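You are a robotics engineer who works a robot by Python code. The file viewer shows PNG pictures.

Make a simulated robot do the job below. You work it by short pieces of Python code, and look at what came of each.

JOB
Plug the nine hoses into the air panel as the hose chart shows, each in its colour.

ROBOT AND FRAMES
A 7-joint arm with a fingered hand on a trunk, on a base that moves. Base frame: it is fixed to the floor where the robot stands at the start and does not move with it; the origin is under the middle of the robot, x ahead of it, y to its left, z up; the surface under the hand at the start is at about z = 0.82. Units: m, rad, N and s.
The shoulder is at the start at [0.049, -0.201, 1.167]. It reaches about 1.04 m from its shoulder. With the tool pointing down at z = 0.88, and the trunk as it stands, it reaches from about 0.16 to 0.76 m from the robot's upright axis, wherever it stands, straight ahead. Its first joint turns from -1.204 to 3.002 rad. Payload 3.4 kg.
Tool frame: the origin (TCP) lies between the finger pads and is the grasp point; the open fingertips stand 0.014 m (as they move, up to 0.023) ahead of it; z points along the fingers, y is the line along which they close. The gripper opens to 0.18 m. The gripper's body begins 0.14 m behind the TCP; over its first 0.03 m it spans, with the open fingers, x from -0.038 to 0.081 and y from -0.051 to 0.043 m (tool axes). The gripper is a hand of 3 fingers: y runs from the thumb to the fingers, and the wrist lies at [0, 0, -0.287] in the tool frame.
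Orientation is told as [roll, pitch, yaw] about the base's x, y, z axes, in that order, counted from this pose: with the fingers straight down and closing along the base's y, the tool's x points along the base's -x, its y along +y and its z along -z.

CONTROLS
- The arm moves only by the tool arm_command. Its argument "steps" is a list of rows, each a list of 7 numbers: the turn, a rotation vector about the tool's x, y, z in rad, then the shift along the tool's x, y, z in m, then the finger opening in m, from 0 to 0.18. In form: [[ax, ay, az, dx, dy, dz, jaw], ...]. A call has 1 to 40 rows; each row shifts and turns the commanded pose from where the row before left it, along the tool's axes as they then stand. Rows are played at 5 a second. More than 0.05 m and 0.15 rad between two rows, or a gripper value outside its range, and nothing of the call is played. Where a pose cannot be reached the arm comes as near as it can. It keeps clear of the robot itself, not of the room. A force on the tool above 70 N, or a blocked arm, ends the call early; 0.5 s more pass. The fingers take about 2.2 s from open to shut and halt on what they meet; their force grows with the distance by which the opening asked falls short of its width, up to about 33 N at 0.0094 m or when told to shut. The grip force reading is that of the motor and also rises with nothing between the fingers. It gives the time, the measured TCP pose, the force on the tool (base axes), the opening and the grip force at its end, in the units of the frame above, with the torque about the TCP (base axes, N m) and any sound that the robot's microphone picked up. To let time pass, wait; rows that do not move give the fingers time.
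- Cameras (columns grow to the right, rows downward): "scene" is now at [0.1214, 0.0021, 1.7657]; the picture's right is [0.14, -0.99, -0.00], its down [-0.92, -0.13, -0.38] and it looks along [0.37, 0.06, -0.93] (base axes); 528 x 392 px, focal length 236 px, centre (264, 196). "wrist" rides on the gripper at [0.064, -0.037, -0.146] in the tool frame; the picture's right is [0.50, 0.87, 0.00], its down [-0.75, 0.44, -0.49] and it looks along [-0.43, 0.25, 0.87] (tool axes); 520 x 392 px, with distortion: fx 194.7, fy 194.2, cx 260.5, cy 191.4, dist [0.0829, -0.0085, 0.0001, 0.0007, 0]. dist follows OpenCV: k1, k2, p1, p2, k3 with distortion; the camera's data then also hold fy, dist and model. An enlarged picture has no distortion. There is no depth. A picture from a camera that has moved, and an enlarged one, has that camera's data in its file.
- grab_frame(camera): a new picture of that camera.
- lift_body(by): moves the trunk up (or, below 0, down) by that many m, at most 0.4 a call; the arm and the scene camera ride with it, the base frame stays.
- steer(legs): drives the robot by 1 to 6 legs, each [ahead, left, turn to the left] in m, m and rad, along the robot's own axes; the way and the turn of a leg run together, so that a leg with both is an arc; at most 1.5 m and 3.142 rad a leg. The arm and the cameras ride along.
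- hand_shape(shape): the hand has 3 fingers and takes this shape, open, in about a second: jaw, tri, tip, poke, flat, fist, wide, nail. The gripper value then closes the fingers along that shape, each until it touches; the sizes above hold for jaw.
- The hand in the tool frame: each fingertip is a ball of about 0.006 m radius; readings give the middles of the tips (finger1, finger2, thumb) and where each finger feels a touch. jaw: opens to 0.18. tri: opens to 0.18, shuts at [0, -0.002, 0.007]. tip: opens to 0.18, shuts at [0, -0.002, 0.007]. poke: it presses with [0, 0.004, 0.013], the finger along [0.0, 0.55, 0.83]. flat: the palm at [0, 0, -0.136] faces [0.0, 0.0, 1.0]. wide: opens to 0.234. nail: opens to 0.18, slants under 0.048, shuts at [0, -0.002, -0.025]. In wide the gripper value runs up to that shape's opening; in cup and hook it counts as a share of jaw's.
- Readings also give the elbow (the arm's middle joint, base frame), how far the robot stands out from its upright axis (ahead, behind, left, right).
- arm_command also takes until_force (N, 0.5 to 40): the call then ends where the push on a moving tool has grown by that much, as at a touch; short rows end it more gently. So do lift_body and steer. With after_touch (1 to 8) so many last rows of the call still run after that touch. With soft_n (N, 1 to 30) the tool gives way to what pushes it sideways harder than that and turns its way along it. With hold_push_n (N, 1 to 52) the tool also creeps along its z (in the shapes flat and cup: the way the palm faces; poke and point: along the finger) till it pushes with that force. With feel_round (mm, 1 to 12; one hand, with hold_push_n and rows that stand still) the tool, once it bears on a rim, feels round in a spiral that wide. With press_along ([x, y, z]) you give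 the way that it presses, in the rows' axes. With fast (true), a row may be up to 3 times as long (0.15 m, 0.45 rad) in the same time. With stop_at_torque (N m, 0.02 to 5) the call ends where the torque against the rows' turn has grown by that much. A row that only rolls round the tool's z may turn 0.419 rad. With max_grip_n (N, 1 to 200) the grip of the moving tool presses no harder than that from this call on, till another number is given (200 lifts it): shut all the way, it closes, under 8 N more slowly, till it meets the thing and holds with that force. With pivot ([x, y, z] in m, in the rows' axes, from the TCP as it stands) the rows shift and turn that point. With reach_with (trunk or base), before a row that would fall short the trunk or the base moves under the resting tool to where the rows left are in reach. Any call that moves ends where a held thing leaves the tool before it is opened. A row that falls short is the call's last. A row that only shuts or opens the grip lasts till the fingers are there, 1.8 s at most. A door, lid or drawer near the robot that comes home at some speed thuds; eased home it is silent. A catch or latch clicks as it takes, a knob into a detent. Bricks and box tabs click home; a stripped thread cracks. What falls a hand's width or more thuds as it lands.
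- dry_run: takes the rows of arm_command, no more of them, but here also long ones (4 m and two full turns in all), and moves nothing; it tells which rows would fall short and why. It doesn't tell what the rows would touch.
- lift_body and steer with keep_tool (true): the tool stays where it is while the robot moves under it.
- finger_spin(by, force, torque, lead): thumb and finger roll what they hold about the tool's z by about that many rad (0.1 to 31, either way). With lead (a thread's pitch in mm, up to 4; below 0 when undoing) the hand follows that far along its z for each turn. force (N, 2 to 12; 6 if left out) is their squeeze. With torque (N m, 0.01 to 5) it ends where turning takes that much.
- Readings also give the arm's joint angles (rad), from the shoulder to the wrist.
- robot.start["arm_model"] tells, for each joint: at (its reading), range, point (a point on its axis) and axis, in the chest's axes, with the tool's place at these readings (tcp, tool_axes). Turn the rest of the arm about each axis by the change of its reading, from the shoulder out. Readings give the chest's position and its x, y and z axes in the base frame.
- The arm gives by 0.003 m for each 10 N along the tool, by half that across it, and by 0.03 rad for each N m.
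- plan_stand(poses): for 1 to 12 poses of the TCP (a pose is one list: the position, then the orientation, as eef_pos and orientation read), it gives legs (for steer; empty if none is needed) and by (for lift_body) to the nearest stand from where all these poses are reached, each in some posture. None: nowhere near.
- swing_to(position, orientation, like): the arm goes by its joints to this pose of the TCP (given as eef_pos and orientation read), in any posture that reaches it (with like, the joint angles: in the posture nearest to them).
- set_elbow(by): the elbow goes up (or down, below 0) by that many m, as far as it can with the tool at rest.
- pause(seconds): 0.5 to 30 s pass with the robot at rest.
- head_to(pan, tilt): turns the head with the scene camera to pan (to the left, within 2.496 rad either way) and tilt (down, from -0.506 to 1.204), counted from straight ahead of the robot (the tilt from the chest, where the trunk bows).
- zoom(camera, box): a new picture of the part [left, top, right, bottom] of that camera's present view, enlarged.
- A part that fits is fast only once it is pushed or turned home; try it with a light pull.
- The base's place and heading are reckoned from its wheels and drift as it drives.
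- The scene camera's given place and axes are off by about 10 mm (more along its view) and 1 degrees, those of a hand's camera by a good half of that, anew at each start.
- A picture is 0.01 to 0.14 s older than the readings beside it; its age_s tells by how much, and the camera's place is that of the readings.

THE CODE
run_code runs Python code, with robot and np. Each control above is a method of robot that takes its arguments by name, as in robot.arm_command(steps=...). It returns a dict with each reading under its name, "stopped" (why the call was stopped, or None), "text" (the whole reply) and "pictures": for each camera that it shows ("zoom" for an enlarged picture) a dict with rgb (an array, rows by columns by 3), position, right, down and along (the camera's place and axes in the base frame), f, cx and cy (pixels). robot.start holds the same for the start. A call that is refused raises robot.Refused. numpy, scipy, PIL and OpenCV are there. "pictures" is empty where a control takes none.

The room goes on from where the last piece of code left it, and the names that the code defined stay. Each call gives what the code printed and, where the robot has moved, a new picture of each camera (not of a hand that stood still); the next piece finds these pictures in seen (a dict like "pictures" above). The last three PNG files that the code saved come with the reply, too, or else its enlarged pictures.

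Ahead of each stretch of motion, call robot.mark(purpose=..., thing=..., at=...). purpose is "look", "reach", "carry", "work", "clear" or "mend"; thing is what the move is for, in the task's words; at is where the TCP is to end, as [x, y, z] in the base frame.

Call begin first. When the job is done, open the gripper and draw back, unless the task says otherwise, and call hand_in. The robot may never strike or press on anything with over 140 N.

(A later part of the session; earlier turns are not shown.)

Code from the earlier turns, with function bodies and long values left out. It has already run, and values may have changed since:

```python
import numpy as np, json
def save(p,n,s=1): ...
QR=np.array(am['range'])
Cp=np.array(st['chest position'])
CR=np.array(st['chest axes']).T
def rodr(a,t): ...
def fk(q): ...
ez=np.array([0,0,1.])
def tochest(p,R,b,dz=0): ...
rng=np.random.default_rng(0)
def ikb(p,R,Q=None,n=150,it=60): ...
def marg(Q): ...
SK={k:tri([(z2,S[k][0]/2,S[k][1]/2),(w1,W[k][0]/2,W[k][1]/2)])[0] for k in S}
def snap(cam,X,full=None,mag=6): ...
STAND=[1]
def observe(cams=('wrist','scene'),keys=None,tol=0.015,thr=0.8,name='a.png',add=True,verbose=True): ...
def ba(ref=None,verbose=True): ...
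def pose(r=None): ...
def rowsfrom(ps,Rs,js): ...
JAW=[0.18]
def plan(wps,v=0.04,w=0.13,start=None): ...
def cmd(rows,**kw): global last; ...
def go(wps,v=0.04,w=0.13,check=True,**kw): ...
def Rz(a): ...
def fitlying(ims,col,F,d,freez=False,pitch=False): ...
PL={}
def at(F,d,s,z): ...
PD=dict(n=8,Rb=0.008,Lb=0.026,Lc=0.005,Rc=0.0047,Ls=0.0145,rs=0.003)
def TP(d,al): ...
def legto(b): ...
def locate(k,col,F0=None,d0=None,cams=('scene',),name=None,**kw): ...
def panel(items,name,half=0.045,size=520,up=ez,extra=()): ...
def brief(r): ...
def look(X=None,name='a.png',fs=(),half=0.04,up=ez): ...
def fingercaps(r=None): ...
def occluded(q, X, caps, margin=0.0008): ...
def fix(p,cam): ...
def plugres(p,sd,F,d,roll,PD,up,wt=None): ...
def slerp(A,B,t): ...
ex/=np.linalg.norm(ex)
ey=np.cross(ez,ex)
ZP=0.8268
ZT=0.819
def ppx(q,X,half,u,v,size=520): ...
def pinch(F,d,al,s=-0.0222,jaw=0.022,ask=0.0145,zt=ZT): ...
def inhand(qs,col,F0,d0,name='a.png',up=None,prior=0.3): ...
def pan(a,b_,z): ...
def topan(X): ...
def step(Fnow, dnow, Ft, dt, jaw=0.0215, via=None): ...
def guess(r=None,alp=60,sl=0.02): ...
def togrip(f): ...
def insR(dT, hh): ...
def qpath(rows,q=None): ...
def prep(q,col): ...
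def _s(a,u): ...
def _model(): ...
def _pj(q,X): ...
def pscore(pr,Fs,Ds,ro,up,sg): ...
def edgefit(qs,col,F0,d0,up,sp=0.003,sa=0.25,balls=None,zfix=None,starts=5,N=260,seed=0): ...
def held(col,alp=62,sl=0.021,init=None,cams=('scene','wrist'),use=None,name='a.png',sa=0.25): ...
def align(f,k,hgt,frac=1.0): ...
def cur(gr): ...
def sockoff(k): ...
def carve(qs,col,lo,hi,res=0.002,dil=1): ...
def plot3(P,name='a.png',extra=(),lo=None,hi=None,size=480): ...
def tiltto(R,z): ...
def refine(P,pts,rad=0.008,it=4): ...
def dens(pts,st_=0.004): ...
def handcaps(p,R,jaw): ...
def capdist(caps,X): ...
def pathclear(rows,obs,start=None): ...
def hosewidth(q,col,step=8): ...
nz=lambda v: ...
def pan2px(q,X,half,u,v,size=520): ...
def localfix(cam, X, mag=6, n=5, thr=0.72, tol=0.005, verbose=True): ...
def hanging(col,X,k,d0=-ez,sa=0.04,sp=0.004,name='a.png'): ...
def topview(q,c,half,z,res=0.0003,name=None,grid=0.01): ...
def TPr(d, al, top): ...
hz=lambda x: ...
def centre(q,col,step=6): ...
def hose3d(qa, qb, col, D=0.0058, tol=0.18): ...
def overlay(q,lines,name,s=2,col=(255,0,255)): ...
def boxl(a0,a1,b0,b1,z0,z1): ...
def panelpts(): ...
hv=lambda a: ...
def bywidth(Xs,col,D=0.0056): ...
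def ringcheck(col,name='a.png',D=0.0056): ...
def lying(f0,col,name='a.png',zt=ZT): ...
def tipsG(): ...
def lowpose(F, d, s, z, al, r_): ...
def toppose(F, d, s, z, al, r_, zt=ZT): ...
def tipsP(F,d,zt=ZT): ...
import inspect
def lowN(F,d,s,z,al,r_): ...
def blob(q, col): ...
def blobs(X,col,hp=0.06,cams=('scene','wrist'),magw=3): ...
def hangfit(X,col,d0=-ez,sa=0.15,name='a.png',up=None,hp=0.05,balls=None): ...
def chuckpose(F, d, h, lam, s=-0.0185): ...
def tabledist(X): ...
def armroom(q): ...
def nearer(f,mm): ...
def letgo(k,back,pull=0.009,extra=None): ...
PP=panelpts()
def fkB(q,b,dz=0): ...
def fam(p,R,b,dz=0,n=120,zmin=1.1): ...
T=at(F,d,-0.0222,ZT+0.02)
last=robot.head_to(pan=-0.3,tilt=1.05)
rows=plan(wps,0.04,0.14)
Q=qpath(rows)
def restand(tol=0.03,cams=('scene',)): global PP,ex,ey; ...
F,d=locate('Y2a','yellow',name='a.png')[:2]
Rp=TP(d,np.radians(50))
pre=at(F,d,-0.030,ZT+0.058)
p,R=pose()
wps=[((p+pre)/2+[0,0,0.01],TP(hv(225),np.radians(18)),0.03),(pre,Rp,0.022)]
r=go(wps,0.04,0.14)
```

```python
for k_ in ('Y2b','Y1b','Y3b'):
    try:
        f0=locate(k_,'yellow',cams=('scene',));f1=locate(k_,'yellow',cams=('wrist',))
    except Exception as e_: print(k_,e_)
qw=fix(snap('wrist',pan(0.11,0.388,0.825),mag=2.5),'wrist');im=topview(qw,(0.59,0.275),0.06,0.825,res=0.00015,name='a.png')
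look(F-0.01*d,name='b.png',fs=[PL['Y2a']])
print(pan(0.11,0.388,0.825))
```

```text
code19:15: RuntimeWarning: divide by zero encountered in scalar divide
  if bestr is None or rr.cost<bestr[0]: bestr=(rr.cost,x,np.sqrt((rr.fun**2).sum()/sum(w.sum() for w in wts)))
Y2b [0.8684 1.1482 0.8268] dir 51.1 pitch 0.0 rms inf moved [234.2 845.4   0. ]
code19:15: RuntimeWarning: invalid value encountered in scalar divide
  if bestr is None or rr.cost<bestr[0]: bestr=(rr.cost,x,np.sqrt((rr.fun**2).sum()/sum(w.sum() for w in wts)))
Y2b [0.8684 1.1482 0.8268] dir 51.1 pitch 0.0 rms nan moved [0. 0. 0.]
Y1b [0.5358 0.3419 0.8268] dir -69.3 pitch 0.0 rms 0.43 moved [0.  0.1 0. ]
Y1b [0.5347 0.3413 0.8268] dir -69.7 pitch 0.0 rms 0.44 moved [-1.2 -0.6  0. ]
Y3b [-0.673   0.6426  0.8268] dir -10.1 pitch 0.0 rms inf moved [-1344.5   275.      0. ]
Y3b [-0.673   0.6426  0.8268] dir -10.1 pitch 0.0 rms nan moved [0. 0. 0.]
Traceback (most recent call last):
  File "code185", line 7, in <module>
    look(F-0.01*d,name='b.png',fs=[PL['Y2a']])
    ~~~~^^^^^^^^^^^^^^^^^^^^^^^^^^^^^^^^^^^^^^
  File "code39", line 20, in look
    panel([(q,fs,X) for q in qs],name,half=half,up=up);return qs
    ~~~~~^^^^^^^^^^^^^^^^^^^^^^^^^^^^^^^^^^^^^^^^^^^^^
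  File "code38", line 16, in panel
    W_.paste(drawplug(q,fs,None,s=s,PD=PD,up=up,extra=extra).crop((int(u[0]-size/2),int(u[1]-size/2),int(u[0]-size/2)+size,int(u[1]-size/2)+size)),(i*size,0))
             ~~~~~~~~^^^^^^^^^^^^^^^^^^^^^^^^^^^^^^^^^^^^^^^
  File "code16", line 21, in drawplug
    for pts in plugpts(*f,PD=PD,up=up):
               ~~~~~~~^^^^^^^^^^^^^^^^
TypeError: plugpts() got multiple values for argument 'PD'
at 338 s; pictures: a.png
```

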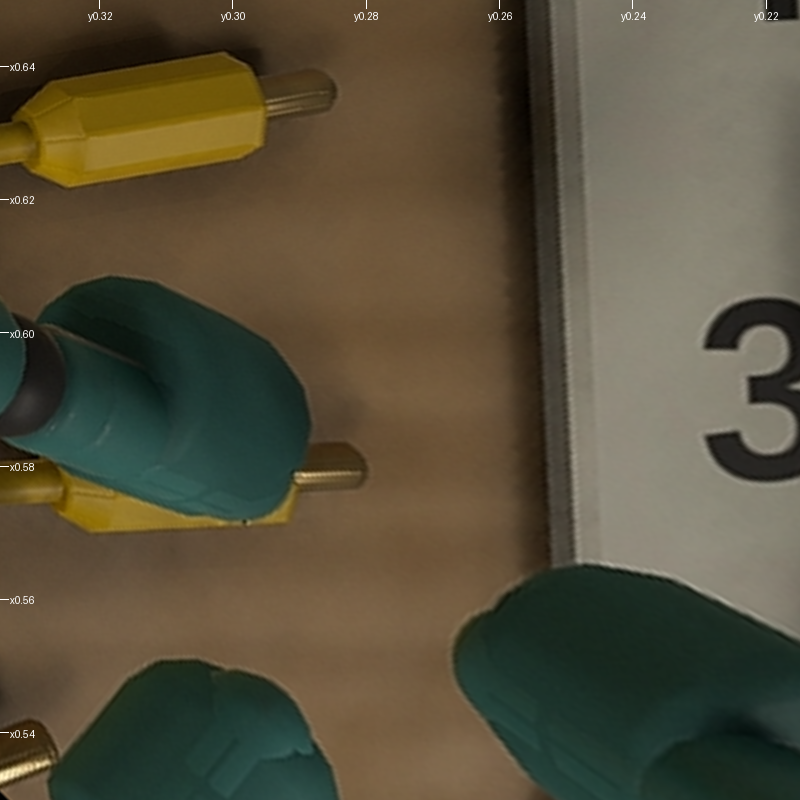

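```python
PL['Y2b']=(np.array([0.634,0.300,ZP]),hv(-79),0.);PL['Y3b']=(np.array([0.672,0.368,ZP]),hv(-91.3),0.)
def locate(k,col,F0=None,d0=None,cams=('scene',),name=None,**kw):
    F0=PL[k][0] if F0 is None else F0;d0=PL[k][1] if d0 is None else d0
    ims=[]
    for c in cams:
        q=snap(c,F0-0.012*d0,mag=6 if c=='scene' else 4)
        if q is not None: ims.append(fix(q,c))
    f=fitlying(ims,col,F0,d0,**kw)
    print(k,f[0].round(4),'dir',np.degrees(np.arctan2(f[1][1],f[1][0])).round(1),'pitch',np.degrees(np.arcsin(f[1][2])).round(1),'rms',round(f[3],2),'moved',((f[0]-F0)*1000).round(1))
    if not np.isfinite(f[3]) or np.linalg.norm(f[0]-F0)>0.025: print('  fit failed');return (F0,d0,0.)
    if name: panel([(q,[f[:3]],f[0]-0.01*f[1]) for q in ims],name)
    PL[k]=f[:3];return f[:3]
locate('Y2b','yellow',cams=('wrist',))
F=F+[-0.001,-0.0005,0]
r=go([(at(F,d,-0.0235,ZT+0.034),Rp,None)],v=0.012,check=False)
f=locate('Y2a','yellow',cams=('wrist',),name='a.png');print(tipsP(f[0],f[1]))
```

```text
Y2b [0.634  0.3013 0.8268] dir -80.9 pitch 0.0 rms 0.39 moved [0.  1.3 0. ]
went 3 rows; err mm [0.3 0.  0.6] deg [ 0.3 -0.2  0.1] F [0.5, 1.3, 0.8] stop None q [1.93, 0.262, -2.231, 1.836, 1.628, -1.822, -2.159]
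Y2a [0.5803 0.2961 0.8268] dir -87.2 pitch 0.0 rms 1.03 moved [-0.9 -1.2  0. ]
[[ -7.3  -0.   43.8]
 [-24.3 -15.5  22.9]
 [-24.8  16.2  23.3]]
at 339 s; pictures: scene, wrist, a.png
```

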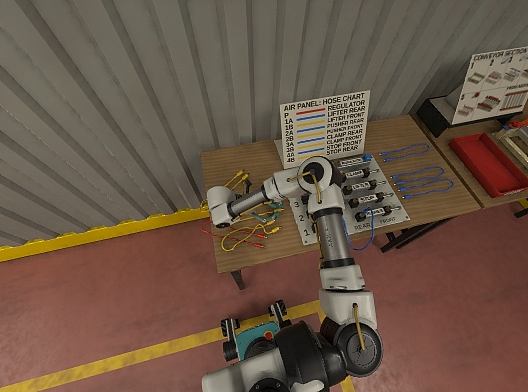

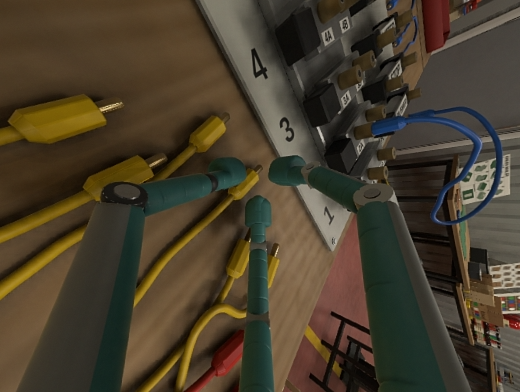

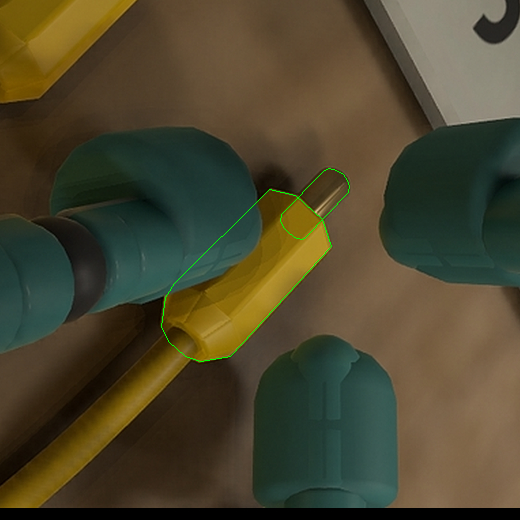

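```python
F,d=f[:2]
r=pinch(F,d,np.radians(50));print(tipsP(F,d))
g=lying(f,'yellow')
```

```text
went 10 rows; err mm [-0.6  0.1 10.2] deg [-0.5 -0.3  0.3] F [1.0, 1.3, 4.6] stop stopped in row 7: the force on the tool changed by as much as was asked; the commanded pose now lies on the row's line, as far along as the tool got q [1.908, 0.269, -2.232, 1.817, 1.621, -1.81, -2.157]
  p [0.5786, 0.3184, 0.8432] F [1.0, 1.3, 4.6] T [0.13, 0.15, -0.04] w 0.0208 g 0.0
  tipsG [[0.2, -17.9, 7.1], [14.0, 8.4, 8.0], [-16.4, 8.9, 6.9]]
  touchG [None, [39.8, 24.9, -15.7], None]
  > stopped in row 7: the force on the tool changed by as much as was asked; the commanded pose now lies on the row's line, as far along as the tool got
not down
[[ -5.3  -0.8  33.2]
 [-21.8 -14.6  12.7]
 [-22.8  15.7  12.9]]
scores [np.float64(13.2), np.float64(13.2), np.float64(13.1)] tip spread mm [0.  0.1 0.2] ang [0.  0.1 0.1]
F [0.5797 0.2968 0.8268] heading -86.5 pitch -0.5 depth fix mm 1.3
at 342 s; pictures: scene, wrist, a.png
```

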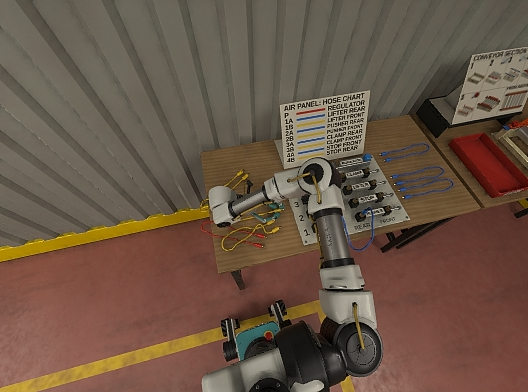

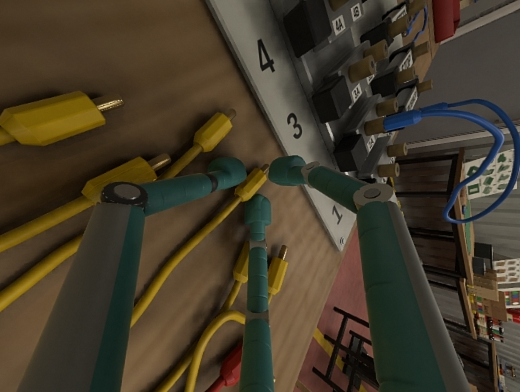

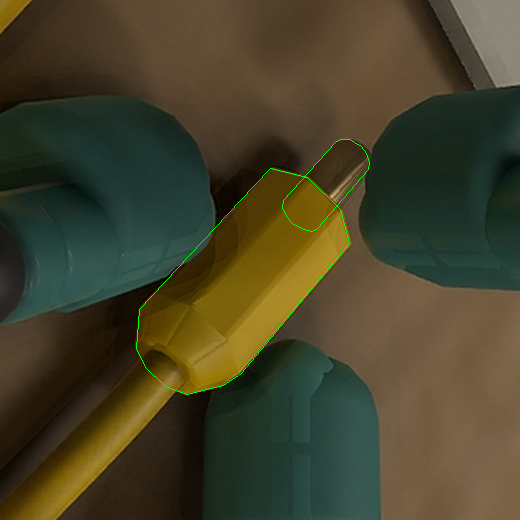

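```python
def pinch2(F,d,al,s=-0.0232,jaw=0.022,ask=0.0145,z0=0.015,zmax=0.0112):
    if abs(JAW[0]-jaw)<0.003: jaw=JAW[0]
    r_=jaw/2+0.006;T,Rp=lowpose(F,d,s,z0,al,r_);T2,_=lowpose(F,d,s,0.004,al,r_)
    r=go([(T,Rp,jaw)],v=0.012,w=0.12,check=False)
    r=go([(T2,Rp,jaw)],v=0.002,until_force=4.5,check=False);brief(r);t=tipsP(F,d);print(t)
    if t[1:,2].mean()>zmax*1000: print('not down');return False
    p,R=pose();e=np.clip((T2-p)*[1,1,0],-0.002,0.002)
    r=cmd(rowsfrom([p]+[p+e-[0,0,0.0012]]*3,[R]*4,[0,ask,ask,ask]),max_grip_n=4);brief(r);print(tipsP(F,d));return True
ok=pinch2(F,d,38)
g=lying(f,'yellow')
```

```text
went 2 rows; err mm [ 2.3 -1.  -2.9] deg [ 0.4  0.6 -0.3] F [-0.3, 0.1, -0.7] stop None q [1.95, 0.415, -2.178, 1.925, 1.581, -1.698, -2.183]
went 5 rows; err mm [-0.7  0.6  5.5] deg [0.2 0.  0.1] F [-0.7, -0.3, 0.3] stop stopped in row 5: the force on the tool changed by as much as was asked; the commanded pose now lies on the row's line, as far along as the tool got q [1.941, 0.414, -2.175, 1.916, 1.587, -1.696, -2.185]
  p [0.5785, 0.3175, 0.8392] F [-0.7, -0.3, 0.3] T [0.02, 0.0, -0.01] w 0.0212 g 0.0
  tipsG [[0.2, -17.9, 7.1], [15.8, 9.4, 7.6], [-15.1, 8.9, 7.4]]
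  touchG [None, None, [-13.7, 12.2, 13.3]]
  > stopped in row 5: the force on the tool changed by as much as was asked; the commanded pose now lies on the row's line, as far along as the tool got
[[ -3.   -0.9  25.7]
 [-24.1 -16.5   8.4]
 [-23.8  14.4   8.9]]
  p [0.5802, 0.3157, 0.8386] F [-0.8, 1.9, 3.5] T [-0.02, -0.02, -0.01] w 0.0195 g 3.8
  tipsG [[0.3, -13.5, 5.5], [14.0, 6.6, 7.5], [-11.9, 7.6, 6.0]]
  > mean force: [-0.45, 0.48, 2.27]
  touchG [[0.5, -12.8, 12.9], [8.3, 8.2, 8.5], [-7.1, 8.1, 7.4]]
[[ -5.5   0.6  23.7]
 [-20.1 -13.1   9.6]
 [-21.8  12.8  10.2]]
scores [np.float64(15.8), np.float64(14.8), np.float64(11.4)] tip spread mm [0.  1.7 4.9] ang [ 0.   6.  14.2]
F [0.5809 0.298  0.829 ] heading -84.0 pitch 4.8 depth fix mm 7.7
at 347 s; pictures: scene, wrist, a.png
```

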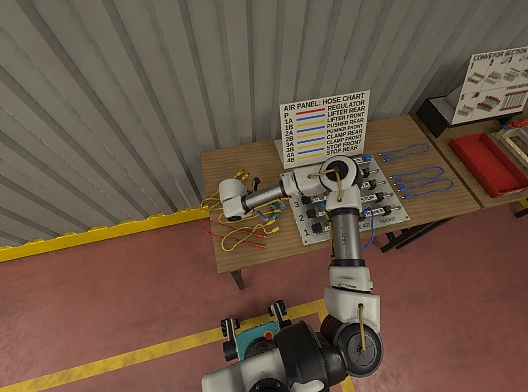

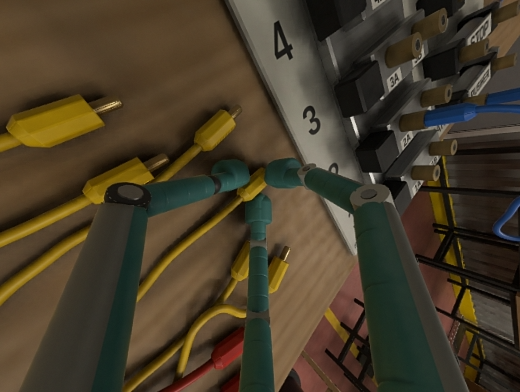

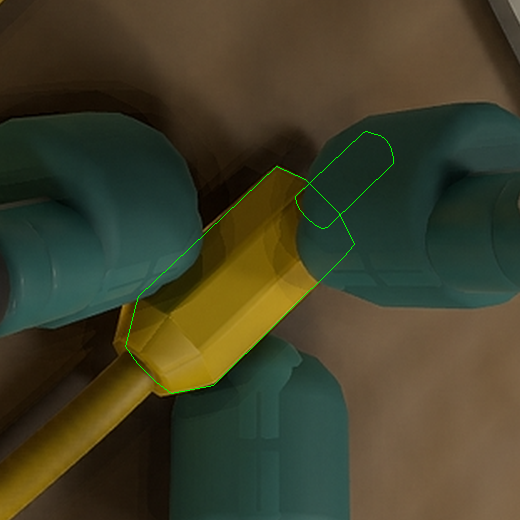

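```python
def edgept(a,side): return pan(a,0.389 if side>0 else -0.100,0.8335)
def tostep(F,d,a,side,on=0.0145,al2=50,zl=0.0155):
    # carry the pinched plug till its front is `on` over the plate's edge; low balls end zl above ZT
    p,R=pose();t=tipsP(F,d)*0.001;m=t[1:].mean(0);mT=(np.array(last['fingertips'][1])+last['fingertips'][2])/2
    dt=-side*ey;Ft=edgept(a,side)+on*dt;R2=TP(dt,np.radians(al2));lt=np.cross(ez,dt)
    T=at(Ft,dt,m[0],ZT+zl)+m[1]*lt-R2@mT
    r=go([(p+[0,0,0.011],R,None),(T+[0,0,0.008]-0.012*dt,R2,None),(T+[0,0,0.005],R2,None)],v=0.012,w=0.08,check=False);brief(r)
    return Ft,dt,T,R2
a_=(F-SK['PF'])@ex+0.002;print(a_)
robot.mark(purpose='carry',thing='yellow hose plug onto the plate edge, to grip it all round',at=edgept(a_,1).tolist())
Ft,dt,T,R2=tostep(F,d,a_,1);print(tipsP(Ft,dt))
look(Ft-0.01*dt,fs=[(Ft+[0,0,0.005],dt,0.)],half=0.035);
```

```text
0.12182374071740701
went 6 rows; err mm [-1.1 -0.1 -2.2] deg [-0.1 -0.4  0.2] F [0.8, -0.1, -0.3] stop None q [1.936, 0.41, -2.272, 1.902, 1.536, -1.806, -2.199]
  p [0.584, 0.2556, 0.8471] F [0.8, -0.1, -0.3] T [0.0, 0.0, 0.03] w 0.0184 g 2.9
  tipsG [[-0.4, -10.3, 5.3], [12.2, 7.9, 6.1], [-12.3, 6.7, 7.6]]
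  touchG [None, [8.0, 8.1, 8.2], [-8.2, 8.4, 6.7]]
[[-10.8   0.2  32.5]
 [-21.9 -12.4  18.2]
 [-20.   12.   18. ]]
at 349 s; pictures: scene, wrist, a.png
```

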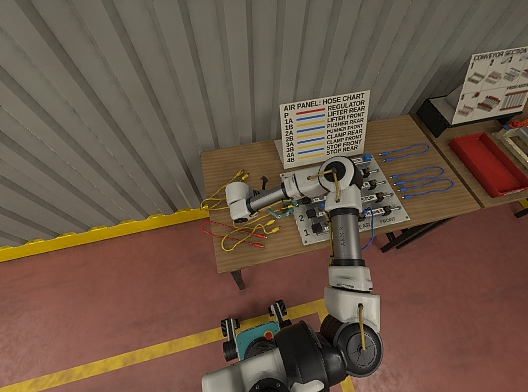

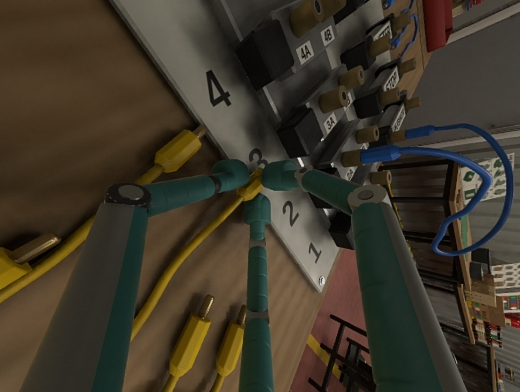

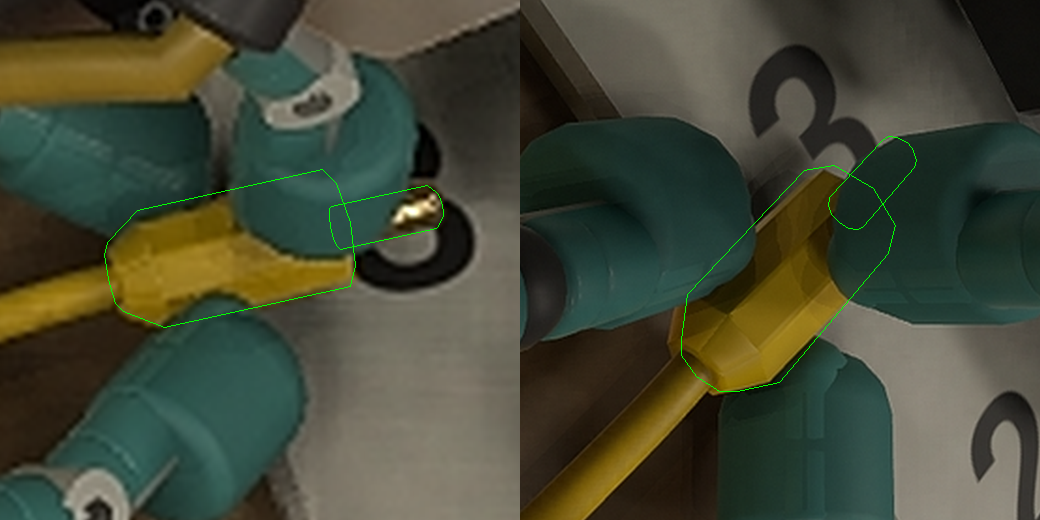

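```python
def sink(Ft,dt,col,al2=50,s=-0.0245):
    p,R=pose();t=tipsP(Ft,dt)*0.001;lat=np.cross(ez,dt)*t[1:,1].mean()
    Ta=p+[0,0,0.0148-t[1:,2].mean()]
    Tb,R2=lowpose(Ft+lat,dt,s,0.0125,al2,0.0182);Tc,_=lowpose(Ft+lat,dt,s,0.004,al2,0.0182)
    r=cmd(rowsfrom([p,Ta,Ta,(Ta+Tb)/2,Tb],[R,R2,R2,R2,R2],[0,JAW[0],JAW[0],0.0245,0.0245]));brief(r)
    r=go([(Tc,R2,None)],v=0.002,until_force=4.5,check=False);brief(r);print(tipsP(Ft,dt))
    qs=[fix(snap('wrist',Ft-0.01*dt,mag=4),'wrist')]
    g=edgefit(qs,col,Ft,dt,ez,sp=0.002,sa=0.1,starts=3);l=np.cross(ez,dt)
    print('plug along, left, up mm',(np.array([(g[0]-Ft)@dt,(g[0]-Ft)@l,g[0][2]-Ft[2]])*1000).round(1),'yaw',np.degrees(np.arcsin(g[1]@l)).round(1),'pitch',np.degrees(np.arcsin(g[1][2])).round(1))
    look(Ft-0.01*dt,fs=[g],half=0.035);return g
robot.mark(purpose='reach',thing='yellow hose plug, all round',at=(Ft-0.022*dt).tolist())
g=sink(Ft,dt,'yellow')
```

```text
p [0.5854, 0.2596, 0.8458] F [-0.3, 0.7, -0.1] T [-0.03, 0.0, -0.05] w 0.0239 g 0.0
  tipsG [[0.3, -15.1, 6.5], [15.3, 8.6, 6.6], [-16.0, 9.6, 6.9]]
went 6 rows; err mm [0.4 0.1 5.1] deg [-0.1  0.2  0.1] F [-0.1, 0.6, 3.4] stop stopped in row 6: the force on the tool changed by as much as was asked; the commanded pose now lies on the row's line, as far along as the tool got q [1.918, 0.394, -2.285, 1.89, 1.524, -1.789, -2.185]
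  p [0.5843, 0.2582, 0.8396] F [-0.1, 0.6, 3.4] T [0.04, -0.05, 0.02] w 0.0248 g 0.0
  tipsG [[-0.2, -18.8, 6.9], [16.3, 8.6, 7.8], [-16.0, 9.6, 6.9]]
  touchG [None, None, [-14.7, 12.5, 14.6]]
  > stopped in row 6: the force on the tool changed by as much as was asked; the commanded pose now lies on the row's line, as far along as the tool got
[[ -6.7   0.4  30.5]
 [-23.7 -16.    8.9]
 [-25.   16.3   8.9]]
scores [np.float64(15.5), np.float64(14.2), np.float64(13.3)] tip spread mm [0.  0.3 0.3] ang [0.  1.1 0.5]
plug along, left, up mm [-6.3  2.1 -0.4] yaw 6.1 pitch 5.2
at 352 s; pictures: scene, wrist, a.png
```

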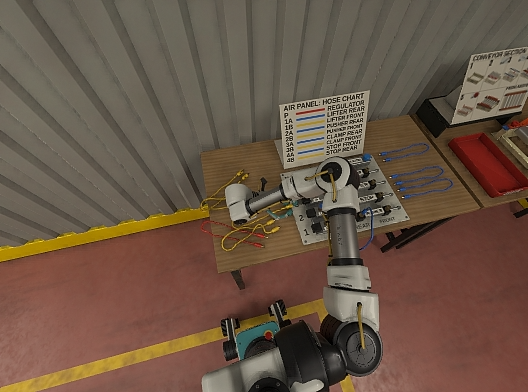

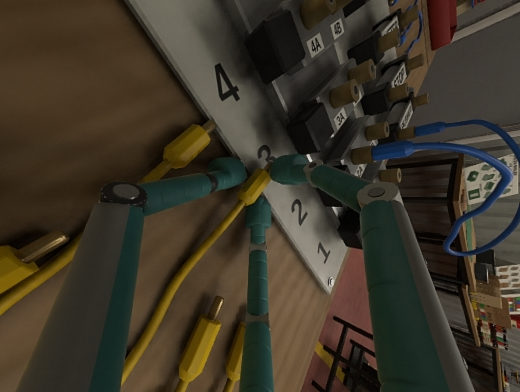

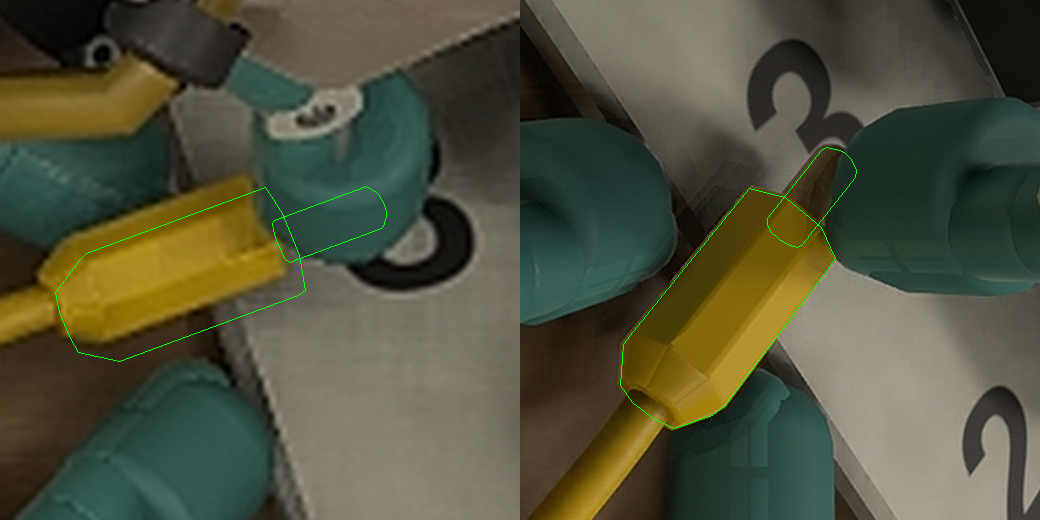

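```python
qs=[fix(snap('scene',Ft-0.018*dt,mag=6),'scene'),fix(snap('wrist',Ft-0.018*dt,mag=4),'wrist')]
l=np.cross(ez,dt)
def rel(g): print('along, left, up mm',(np.array([(g[0]-Ft)@dt,(g[0]-Ft)@l,g[0][2]-Ft[2]])*1000).round(1),'yaw',np.degrees(np.arcsin(g[1]@l)).round(1),'pitch',np.degrees(np.arcsin(g[1][2])).round(1))
g1=edgefit(qs[1:],'yellow',g[0],g[1],ez,sp=0.006,sa=0.15,starts=4);rel(g1)
g2=edgefit(qs,'yellow',g[0],g[1],ez,sp=0.006,sa=0.15,starts=4);rel(g2)
E=[pan(a_+x,0.389,0.826) for x in np.linspace(-0.03,0.03,13)]
panel([(qs[0],[g2],g2[0]-0.01*dt),(qs[1],[g2],g2[0]-0.01*dt),(qs[1],[g1],g2[0]-0.01*dt)],'a.png',half=0.035,extra=E)
print(tipsP(g2[0],nz(g2[1]*[1,1,0])))
```

```text
scores [np.float64(18.0), np.float64(17.9), np.float64(17.2), np.float64(17.1)] tip spread mm [0.  0.1 0.2 0.3] ang [0.  0.2 0.9 1.6]
along, left, up mm [-5.4  1.9 -0.9] yaw 7.8 pitch 7.3
scores [np.float64(8.0), np.float64(7.7), np.float64(7.7), np.float64(6.8)] tip spread mm [0.  0.1 0.1 4.2] ang [0.  0.  0.1 6.6]
along, left, up mm [-7.3  2.3 -0.1] yaw 2.5 pitch -3.1
[[  0.5  -1.9  30.5]
 [-17.2 -17.6   8.9]
 [-17.   14.8   8.9]]
at 352 s; pictures: a.png
```

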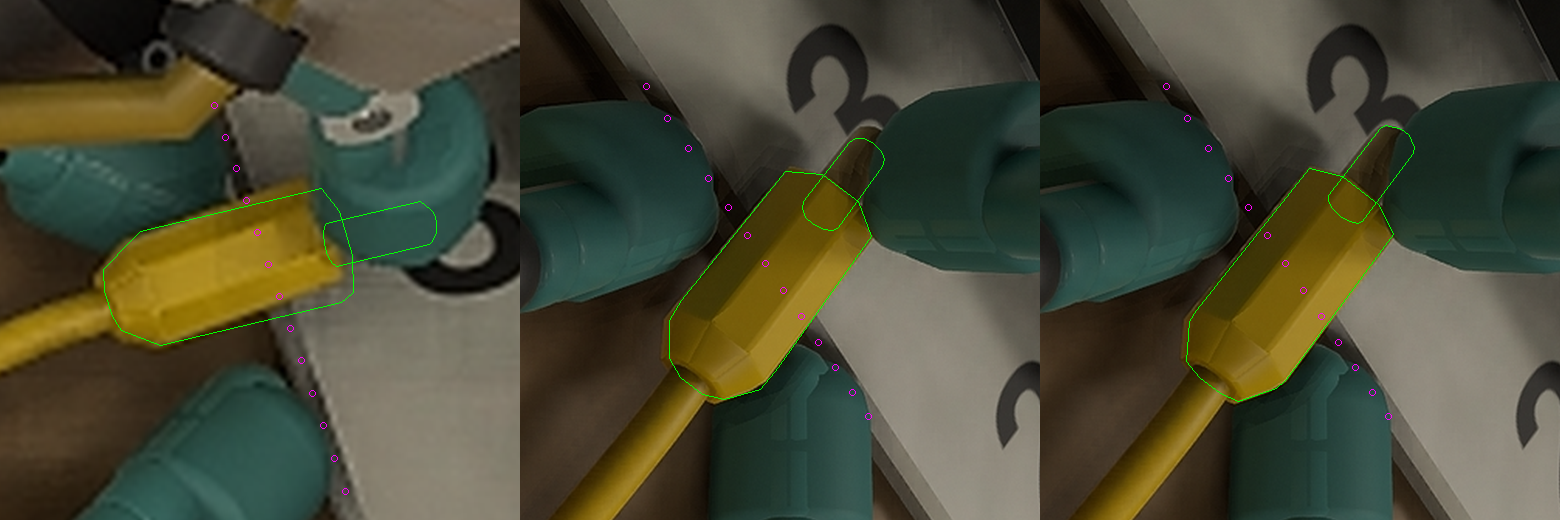

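```python
Fn=(g1[0]+g2[0])/2;dn=nz((g1[1]+g2[1])*[1,1,0])
p,R=pose();Tb,R2=lowpose(Fn,dn,-0.0215,0.0105,52,0.0184);Tc,_=lowpose(Fn,dn,-0.0215,0.005,52,0.0184)
r=go([(p+[0,0,0.0022],R,None),(Tb,R2,None)],v=0.005,w=0.05,check=False)
r=go([(Tc,R2,None)],v=0.002,until_force=4.0,check=False);brief(r);t=tipsP(Fn,dn);print(t)
def chuck(F,d,sinkmm=0.002):
    p,R=pose();t=tipsP(F,d)*0.001;e=-np.clip(t[1:,1].mean(),-0.002,0.002)*np.cross(ez,d)*0.7
    r=cmd(rowsfrom([p]+[p+e-[0,0,sinkmm]]*3,[R]*4,[0,0.008,0.008,0.008]),max_grip_n=5);brief(r);print(tipsP(F,d));return r
if t[1:,2].mean()<10.2: r=chuck(Fn,dn);f=held('yellow',init=(Fn,dn))
```

```text
went 3 rows; err mm [-0.  -1.3 -1.5] deg [ 0.3  0.1 -0. ] F [-0.6, -0.7, 0.6] stop None q [1.92, 0.377, -2.311, 1.941, 1.468, -1.799, -2.196]
went 3 rows; err mm [0.5 1.9 3.5] deg [0.5 0.1 0. ] F [-0.4, -0.8, 2.9] stop stopped in row 3: the force on the tool changed by as much as was asked; the commanded pose now lies on the row's line, as far along as the tool got q [1.915, 0.37, -2.309, 1.934, 1.468, -1.801, -2.194]
  p [0.5846, 0.2636, 0.8391] F [-0.4, -0.8, 2.9] T [-0.04, -0.04, 0.01] w 0.0249 g 0.1
  tipsG [[-0.4, -20.3, 6.4], [16.7, 8.7, 7.4], [-14.2, 7.8, 7.0]]
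  touchG [[-1.2, -14.4, 10.0], None, [-14.3, 13.4, 13.7]]
  > stopped in row 3: the force on the tool changed by as much as was asked; the commanded pose now lies on the row's line, as far along as the tool got
[[ -5.7   1.1  32.3]
 [-22.6 -15.9   8.7]
 [-22.4  14.9   9.6]]
  p [0.5831, 0.2622, 0.8376] F [0.4, -0.6, 0.8] T [-0.03, 0.0, -0.02] w 0.017 g 3.0
  tipsG [[-0.4, -20.3, 6.4], [9.7, 6.3, 7.3], [-9.6, 6.1, 6.7]]
  > mean force: [0.35, -0.1, 1.46]
  touchG [[-1.4, -16.2, 9.1], [6.1, 3.3, 3.2], [-6.2, 4.0, 5.0]]
[[ -4.5  -0.5  30.7]
 [-20.  -10.8   9.2]
 [-20.4   8.6   9.6]]
scores [np.float64(-0.1), np.float64(-0.2), np.float64(-0.2), np.float64(-1.9), np.float64(-5.3)] tip spread mm [0.  0.5 0.1 0.7 2.3] ang [0.  0.7 0.2 1.1 3.3]
F [0.5888 0.2436 0.8375] d [ 0.254 -0.965  0.067] tilt from down 93.9 | G: F [ -3.2 -11.7  15.2] alpha 48.3 side -6.8 ball dist [np.float64(12.5), np.float64(13.5), np.float64(11.5)] ball s [np.float64(-1.1), np.float64(-19.2), np.float64(-17.3)]
at 356 s; pictures: scene, wrist, a.png
```

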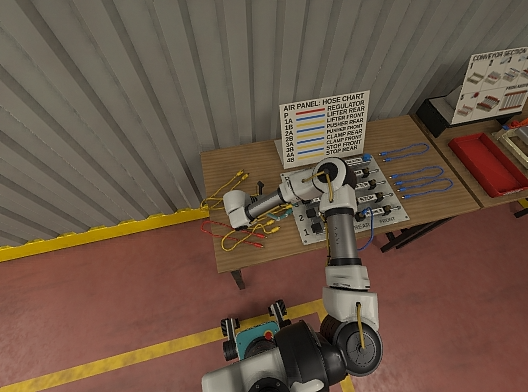

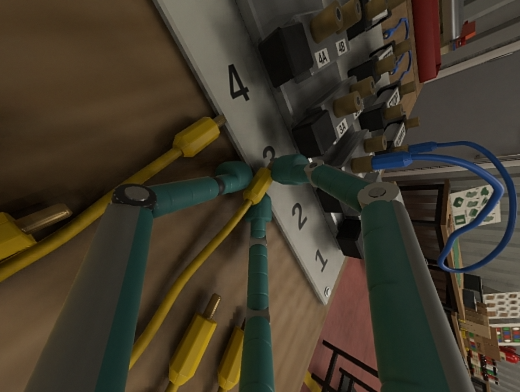

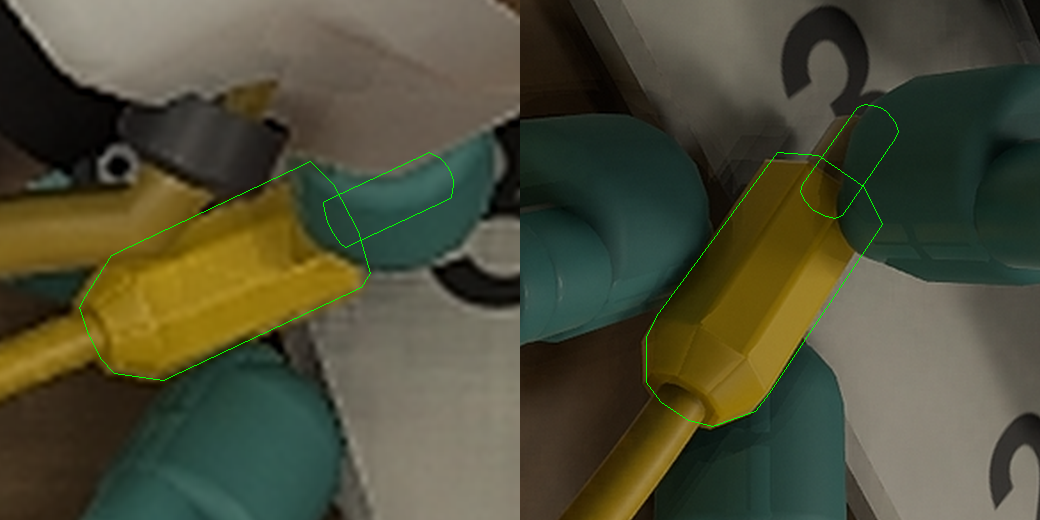

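```python
p,R=pose();Fn=(f[0]+Fn)/2*[1,1,0]+[0,0,0.836];dn=nz((f[1]+dn)*[1,1,0])
print(tipsP(Fn,dn))
robot.mark(purpose='mend',thing='yellow hose plug, grip farther back',at=(p-0.004*dn).tolist())
r=cmd(rowsfrom([p,p+[0,0,0.003],p+[0,0,0.003]],[R]*3,[0,0.028,0.028]));brief(r)
qs=[fix(snap('scene',Fn-0.012*dn,mag=6),'scene'),fix(snap('wrist',Fn-0.012*dn,mag=4),'wrist')]
g1=edgefit(qs[1:],'yellow',Fn,dn,ez,sp=0.004,sa=0.15,starts=3,zfix=0.8355);rel(g1)
g2=edgefit(qs,'yellow',Fn,dn,ez,sp=0.004,sa=0.15,starts=3);rel(g2)
panel([(qs[0],[g2],g2[0]-0.01*dt),(qs[1],[g2],g2[0]-0.01*dt),(qs[1],[g1],g2[0]-0.01*dt)],'a.png',half=0.035)
print(tipsP(g1[0],nz(g1[1]*[1,1,0])))
```

```text
[[ -3.2  -1.4  30.7]
 [-19.3 -10.7   9.2]
 [-18.5   8.6   9.6]]
  p [0.5833, 0.2619, 0.8388] F [0.5, 0.2, 0.1] T [-0.01, -0.01, -0.05] w 0.0261 g 0.2
  tipsG [[0.3, -24.2, 6.6], [15.7, 8.8, 6.8], [-14.2, 8.0, 7.0]]
scores [np.float64(10.0), np.float64(9.7), np.float64(9.6)] tip spread mm [0.  0.4 0.3] ang [0.  0.6 0.5]
along, left, up mm [-9.4  0.1 -1. ] yaw 0.8 pitch -7.3
scores [np.float64(14.1), np.float64(13.9), np.float64(13.7)] tip spread mm [0.  0.1 0.1] ang [0.  0.2 0.5]
along, left, up mm [-10.3   1.8   1.6] yaw 6.9 pitch 5.5
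[[  1.6   0.8  34.9]
 [-17.2 -16.2   8.8]
 [-18.8  13.7   9.1]]
at 357 s; pictures: scene, wrist, a.png
```

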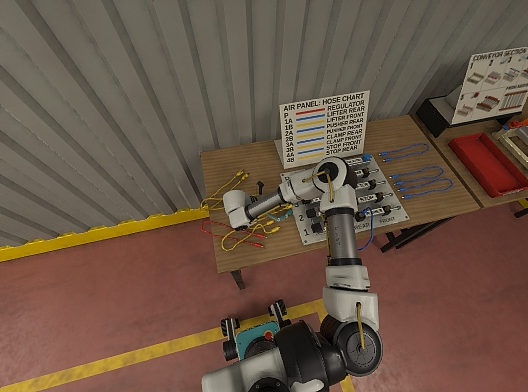

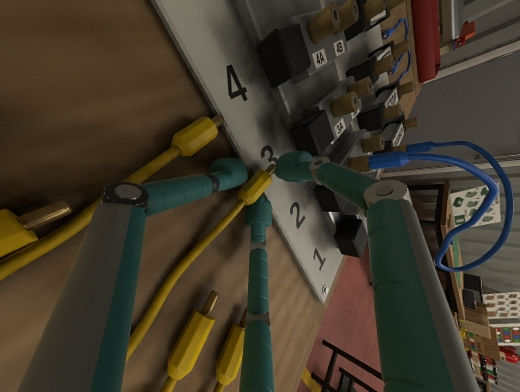

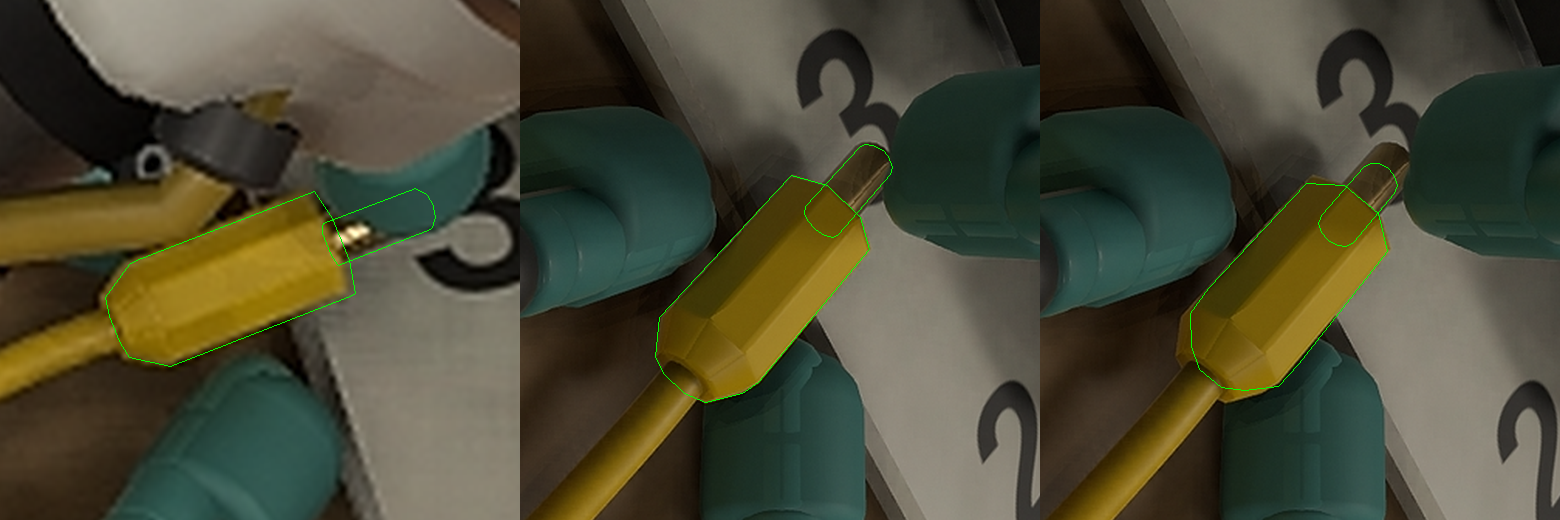

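```python
Fn=g2[0];dn=nz(g2[1]*[1,1,0]);t=tipsP(Fn,dn)*0.001;print(t*1000);p,R=pose();ln=np.cross(ez,dn)
e=(-0.0235-t[1:,0].mean())*dn-t[1:,1].mean()*ln
r=cmd(rowsfrom([p,p+[0,0,0.002],p+e+[0,0,0.002],p+e+[0,0,0.002]],[R]*4,[0]+[JAW[0]]*3));t=tipsP(Fn,dn)*0.001;print(t*1000)
p,R=pose();e=(-0.0235-t[1:,0].mean())*dn-t[1:,1].mean()*ln+(0.0075-t[1:,2].mean())*ez
r=cmd(rowsfrom([p,p+e,p+e-[0,0,0.0015],p+e-[0,0,0.0015]],[R]*4,[0,JAW[0],0.008,0.008]),max_grip_n=5);brief(r);print(tipsP(Fn,dn))
f=held('yellow',init=g2[:2])
```

```text
[[  2.4  -1.1  34.9]
 [-18.2 -16.    8.8]
 [-16.6  13.9   9.1]]
[[ -6.6   0.3  33.8]
 [-26.1 -15.1   9.2]
 [-24.6  18.7   9.4]]
  p [0.5838, 0.266, 0.8398] F [1.4, -0.7, 3.4] T [-0.07, -0.03, 0.02] w 0.0212 g 5.4
  tipsG [[0.3, -16.5, 6.5], [10.8, 5.9, 6.1], [-11.6, 6.8, 5.7]]
  touchG [[-1.0, -13.4, 10.3], [7.0, 5.8, 3.4], [-7.2, 5.3, 4.9]]
[[ -6.4   0.2  29.9]
 [-20.7  -9.9  12.5]
 [-20.9  12.5  11.8]]
scores [np.float64(-2.1), np.float64(-2.5), np.float64(-2.7), np.float64(-3.4), np.float64(-3.4)] tip spread mm [0.  0.1 0.3 0.1 0.6] ang [0.  0.2 0.8 0.1 0.8]
F [0.5873 0.2457 0.8387] d [ 0.205 -0.956  0.209] tilt from down 102.1 | G: F [ -0.7 -11.8  17. ] alpha 40.2 side -4.0 ball dist [np.float64(11.1), np.float64(10.5), np.float64(12.9)] ball s [np.float64(-3.2), np.float64(-21.2), np.float64(-20.7)]
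at 359 s; pictures: scene, wrist, a.png
```

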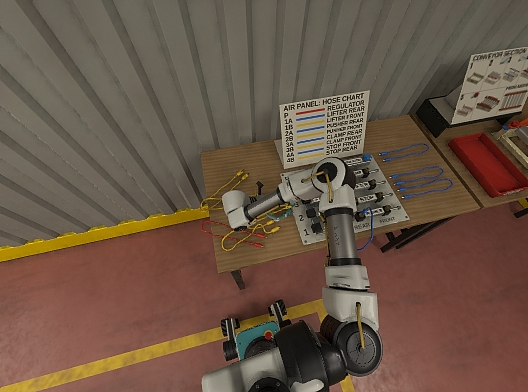

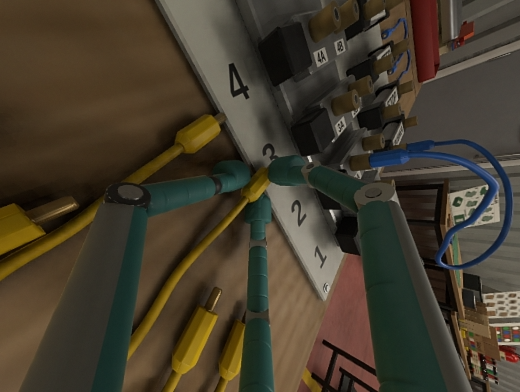

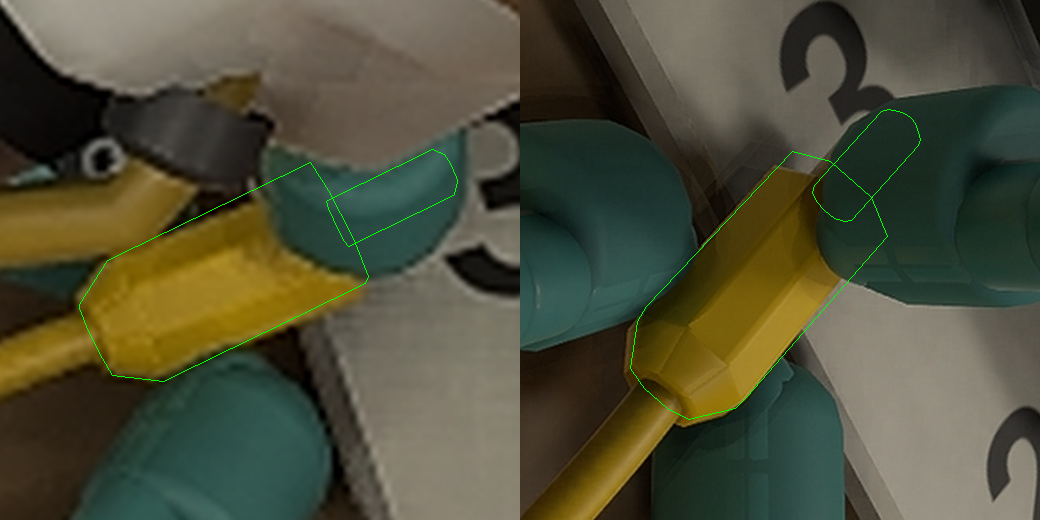

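```python
p,R=pose()
robot.mark(purpose='carry',thing='yellow hose plug to STOP REAR',at=(p+[0,0,0.03]).tolist())
r=go([(p+[0,0,0.03]-0.008*dn,R,None)],v=0.012,check=False);brief(r)
f=held('yellow',init=guess(alp=58,sl=0.02),name='b.png')
ok=all(isinstance(t,list) for t in eval([l for l in r['text'].split('\n') if l.startswith('touch')][0][6:].replace('-,','None,').replace('-]','None]')))
if ok:
    r=cmd([[0,0,0,0,0,0,0.0]],max_grip_n=11);brief(r)
    f=held('yellow',init=guess(alp=70,sl=0.018))
```

```text
went 3 rows; err mm [-1.2  0.2 -2.2] deg [-0.3 -0.1 -0.1] F [0.0, 0.3, -0.3] stop None q [1.957, 0.37, -2.264, 1.957, 1.52, -1.843, -2.206]
  p [0.5813, 0.2741, 0.8676] F [0.0, 0.3, -0.3] T [0.0, 0.0, -0.04] w 0.0203 g 3.3
  tipsG [[-0.5, -14.3, 7.5], [11.8, 7.8, 5.6], [-12.5, 7.4, 5.7]]
  touchG [[-1.2, -8.4, 8.2], [6.5, 5.0, 4.6], [-6.8, 5.6, 5.0]]
scores [np.float64(-2.0), np.float64(-2.4), np.float64(-2.5), np.float64(-2.8), np.float64(-2.8)] tip spread mm [0.  0.1 0.2 0.1 0.1] ang [0.  0.2 0.5 0.2 0.1]
F [0.5861 0.2547 0.8629] d [ 0.263 -0.964  0.045] tilt from down 92.6 | G: F [-2.  -8.5 18.5] alpha 49.4 side -7.2 ball dist [np.float64(11.6), np.float64(11.9), np.float64(13.4)] ball s [np.float64(-4.8), np.float64(-22.0), np.float64(-18.7)]
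  p [0.5815, 0.2742, 0.8681] F [0.7, 0.7, 0.0] T [0.02, -0.02, 0.02] w 0.0164 g 8.4
  tipsG [[-1.4, -12.4, 6.9], [10.3, 6.8, 5.6], [-11.2, 6.7, 5.5]]
  > mean force: [0.04, -0.34, -0.33]
  touchG [[-0.4, -8.7, 8.1], [6.0, 6.0, 4.7], [-7.1, 5.9, 6.0]]
scores [np.float64(-3.1), np.float64(-3.6), np.float64(-4.0), np.float64(-5.2), np.float64(-8.6)] tip spread mm [0.  0.5 0.3 1.4 3.7] ang [0.  0.8 0.6 2.3 6.8]
F [0.5859 0.2543 0.8617] d [ 0.245 -0.967 -0.063] tilt from down 86.4 | G: F [-1.7 -7.4 20. ] alpha 55.7 side -6.4 ball dist [np.float64(11.5), np.float64(10.3), np.float64(12.2)] ball s [np.float64(-8.0), np.float64(-21.0), np.float64(-18.7)]
at 364 s; pictures: scene, wrist, b.png, a.png
```

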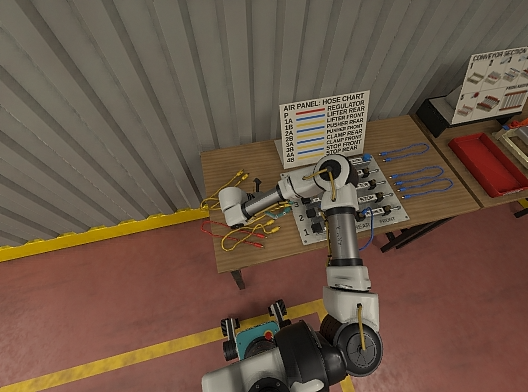

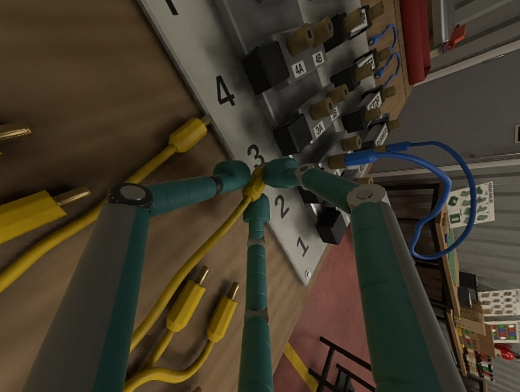

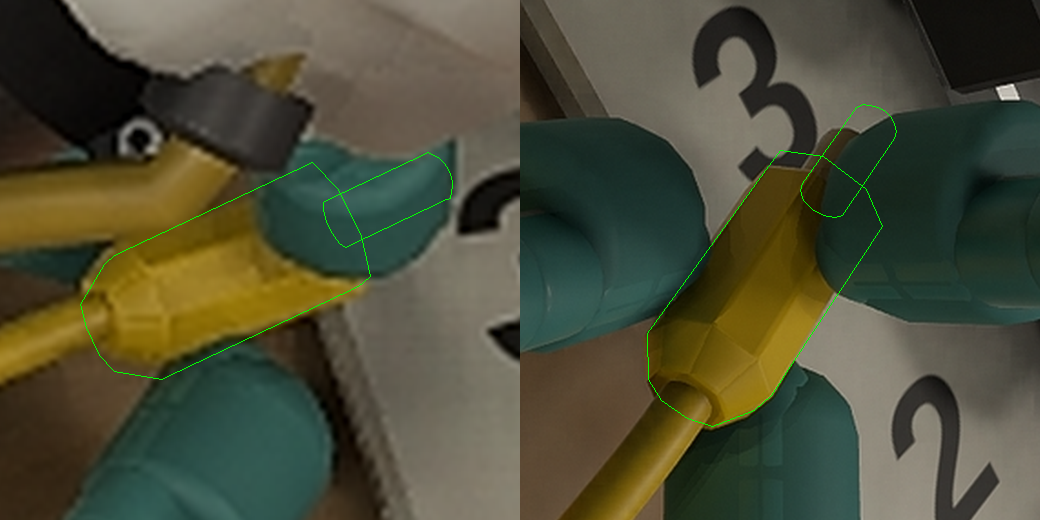

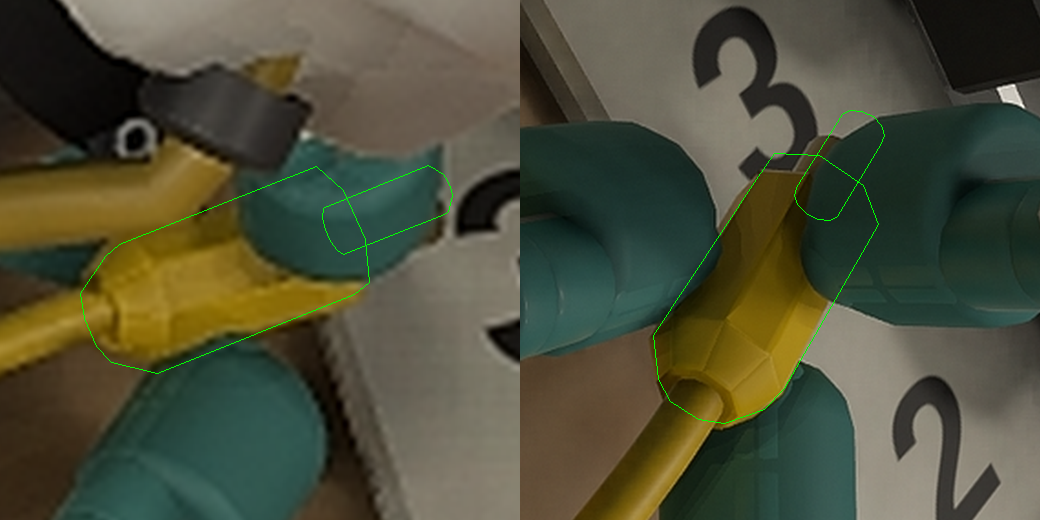

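```python
print(PD)
p,R=pose();q=snap('wrist',p+0.012*R[:,2],mag=6);save(q,'a.png',2)
```

```text
{'n': 8, 'Rb': 0.008, 'Lb': 0.026, 'Lc': 0.005, 'Rc': 0.0047, 'Ls': 0.0145, 'rs': 0.003}
at 366 s; pictures: a.png
```

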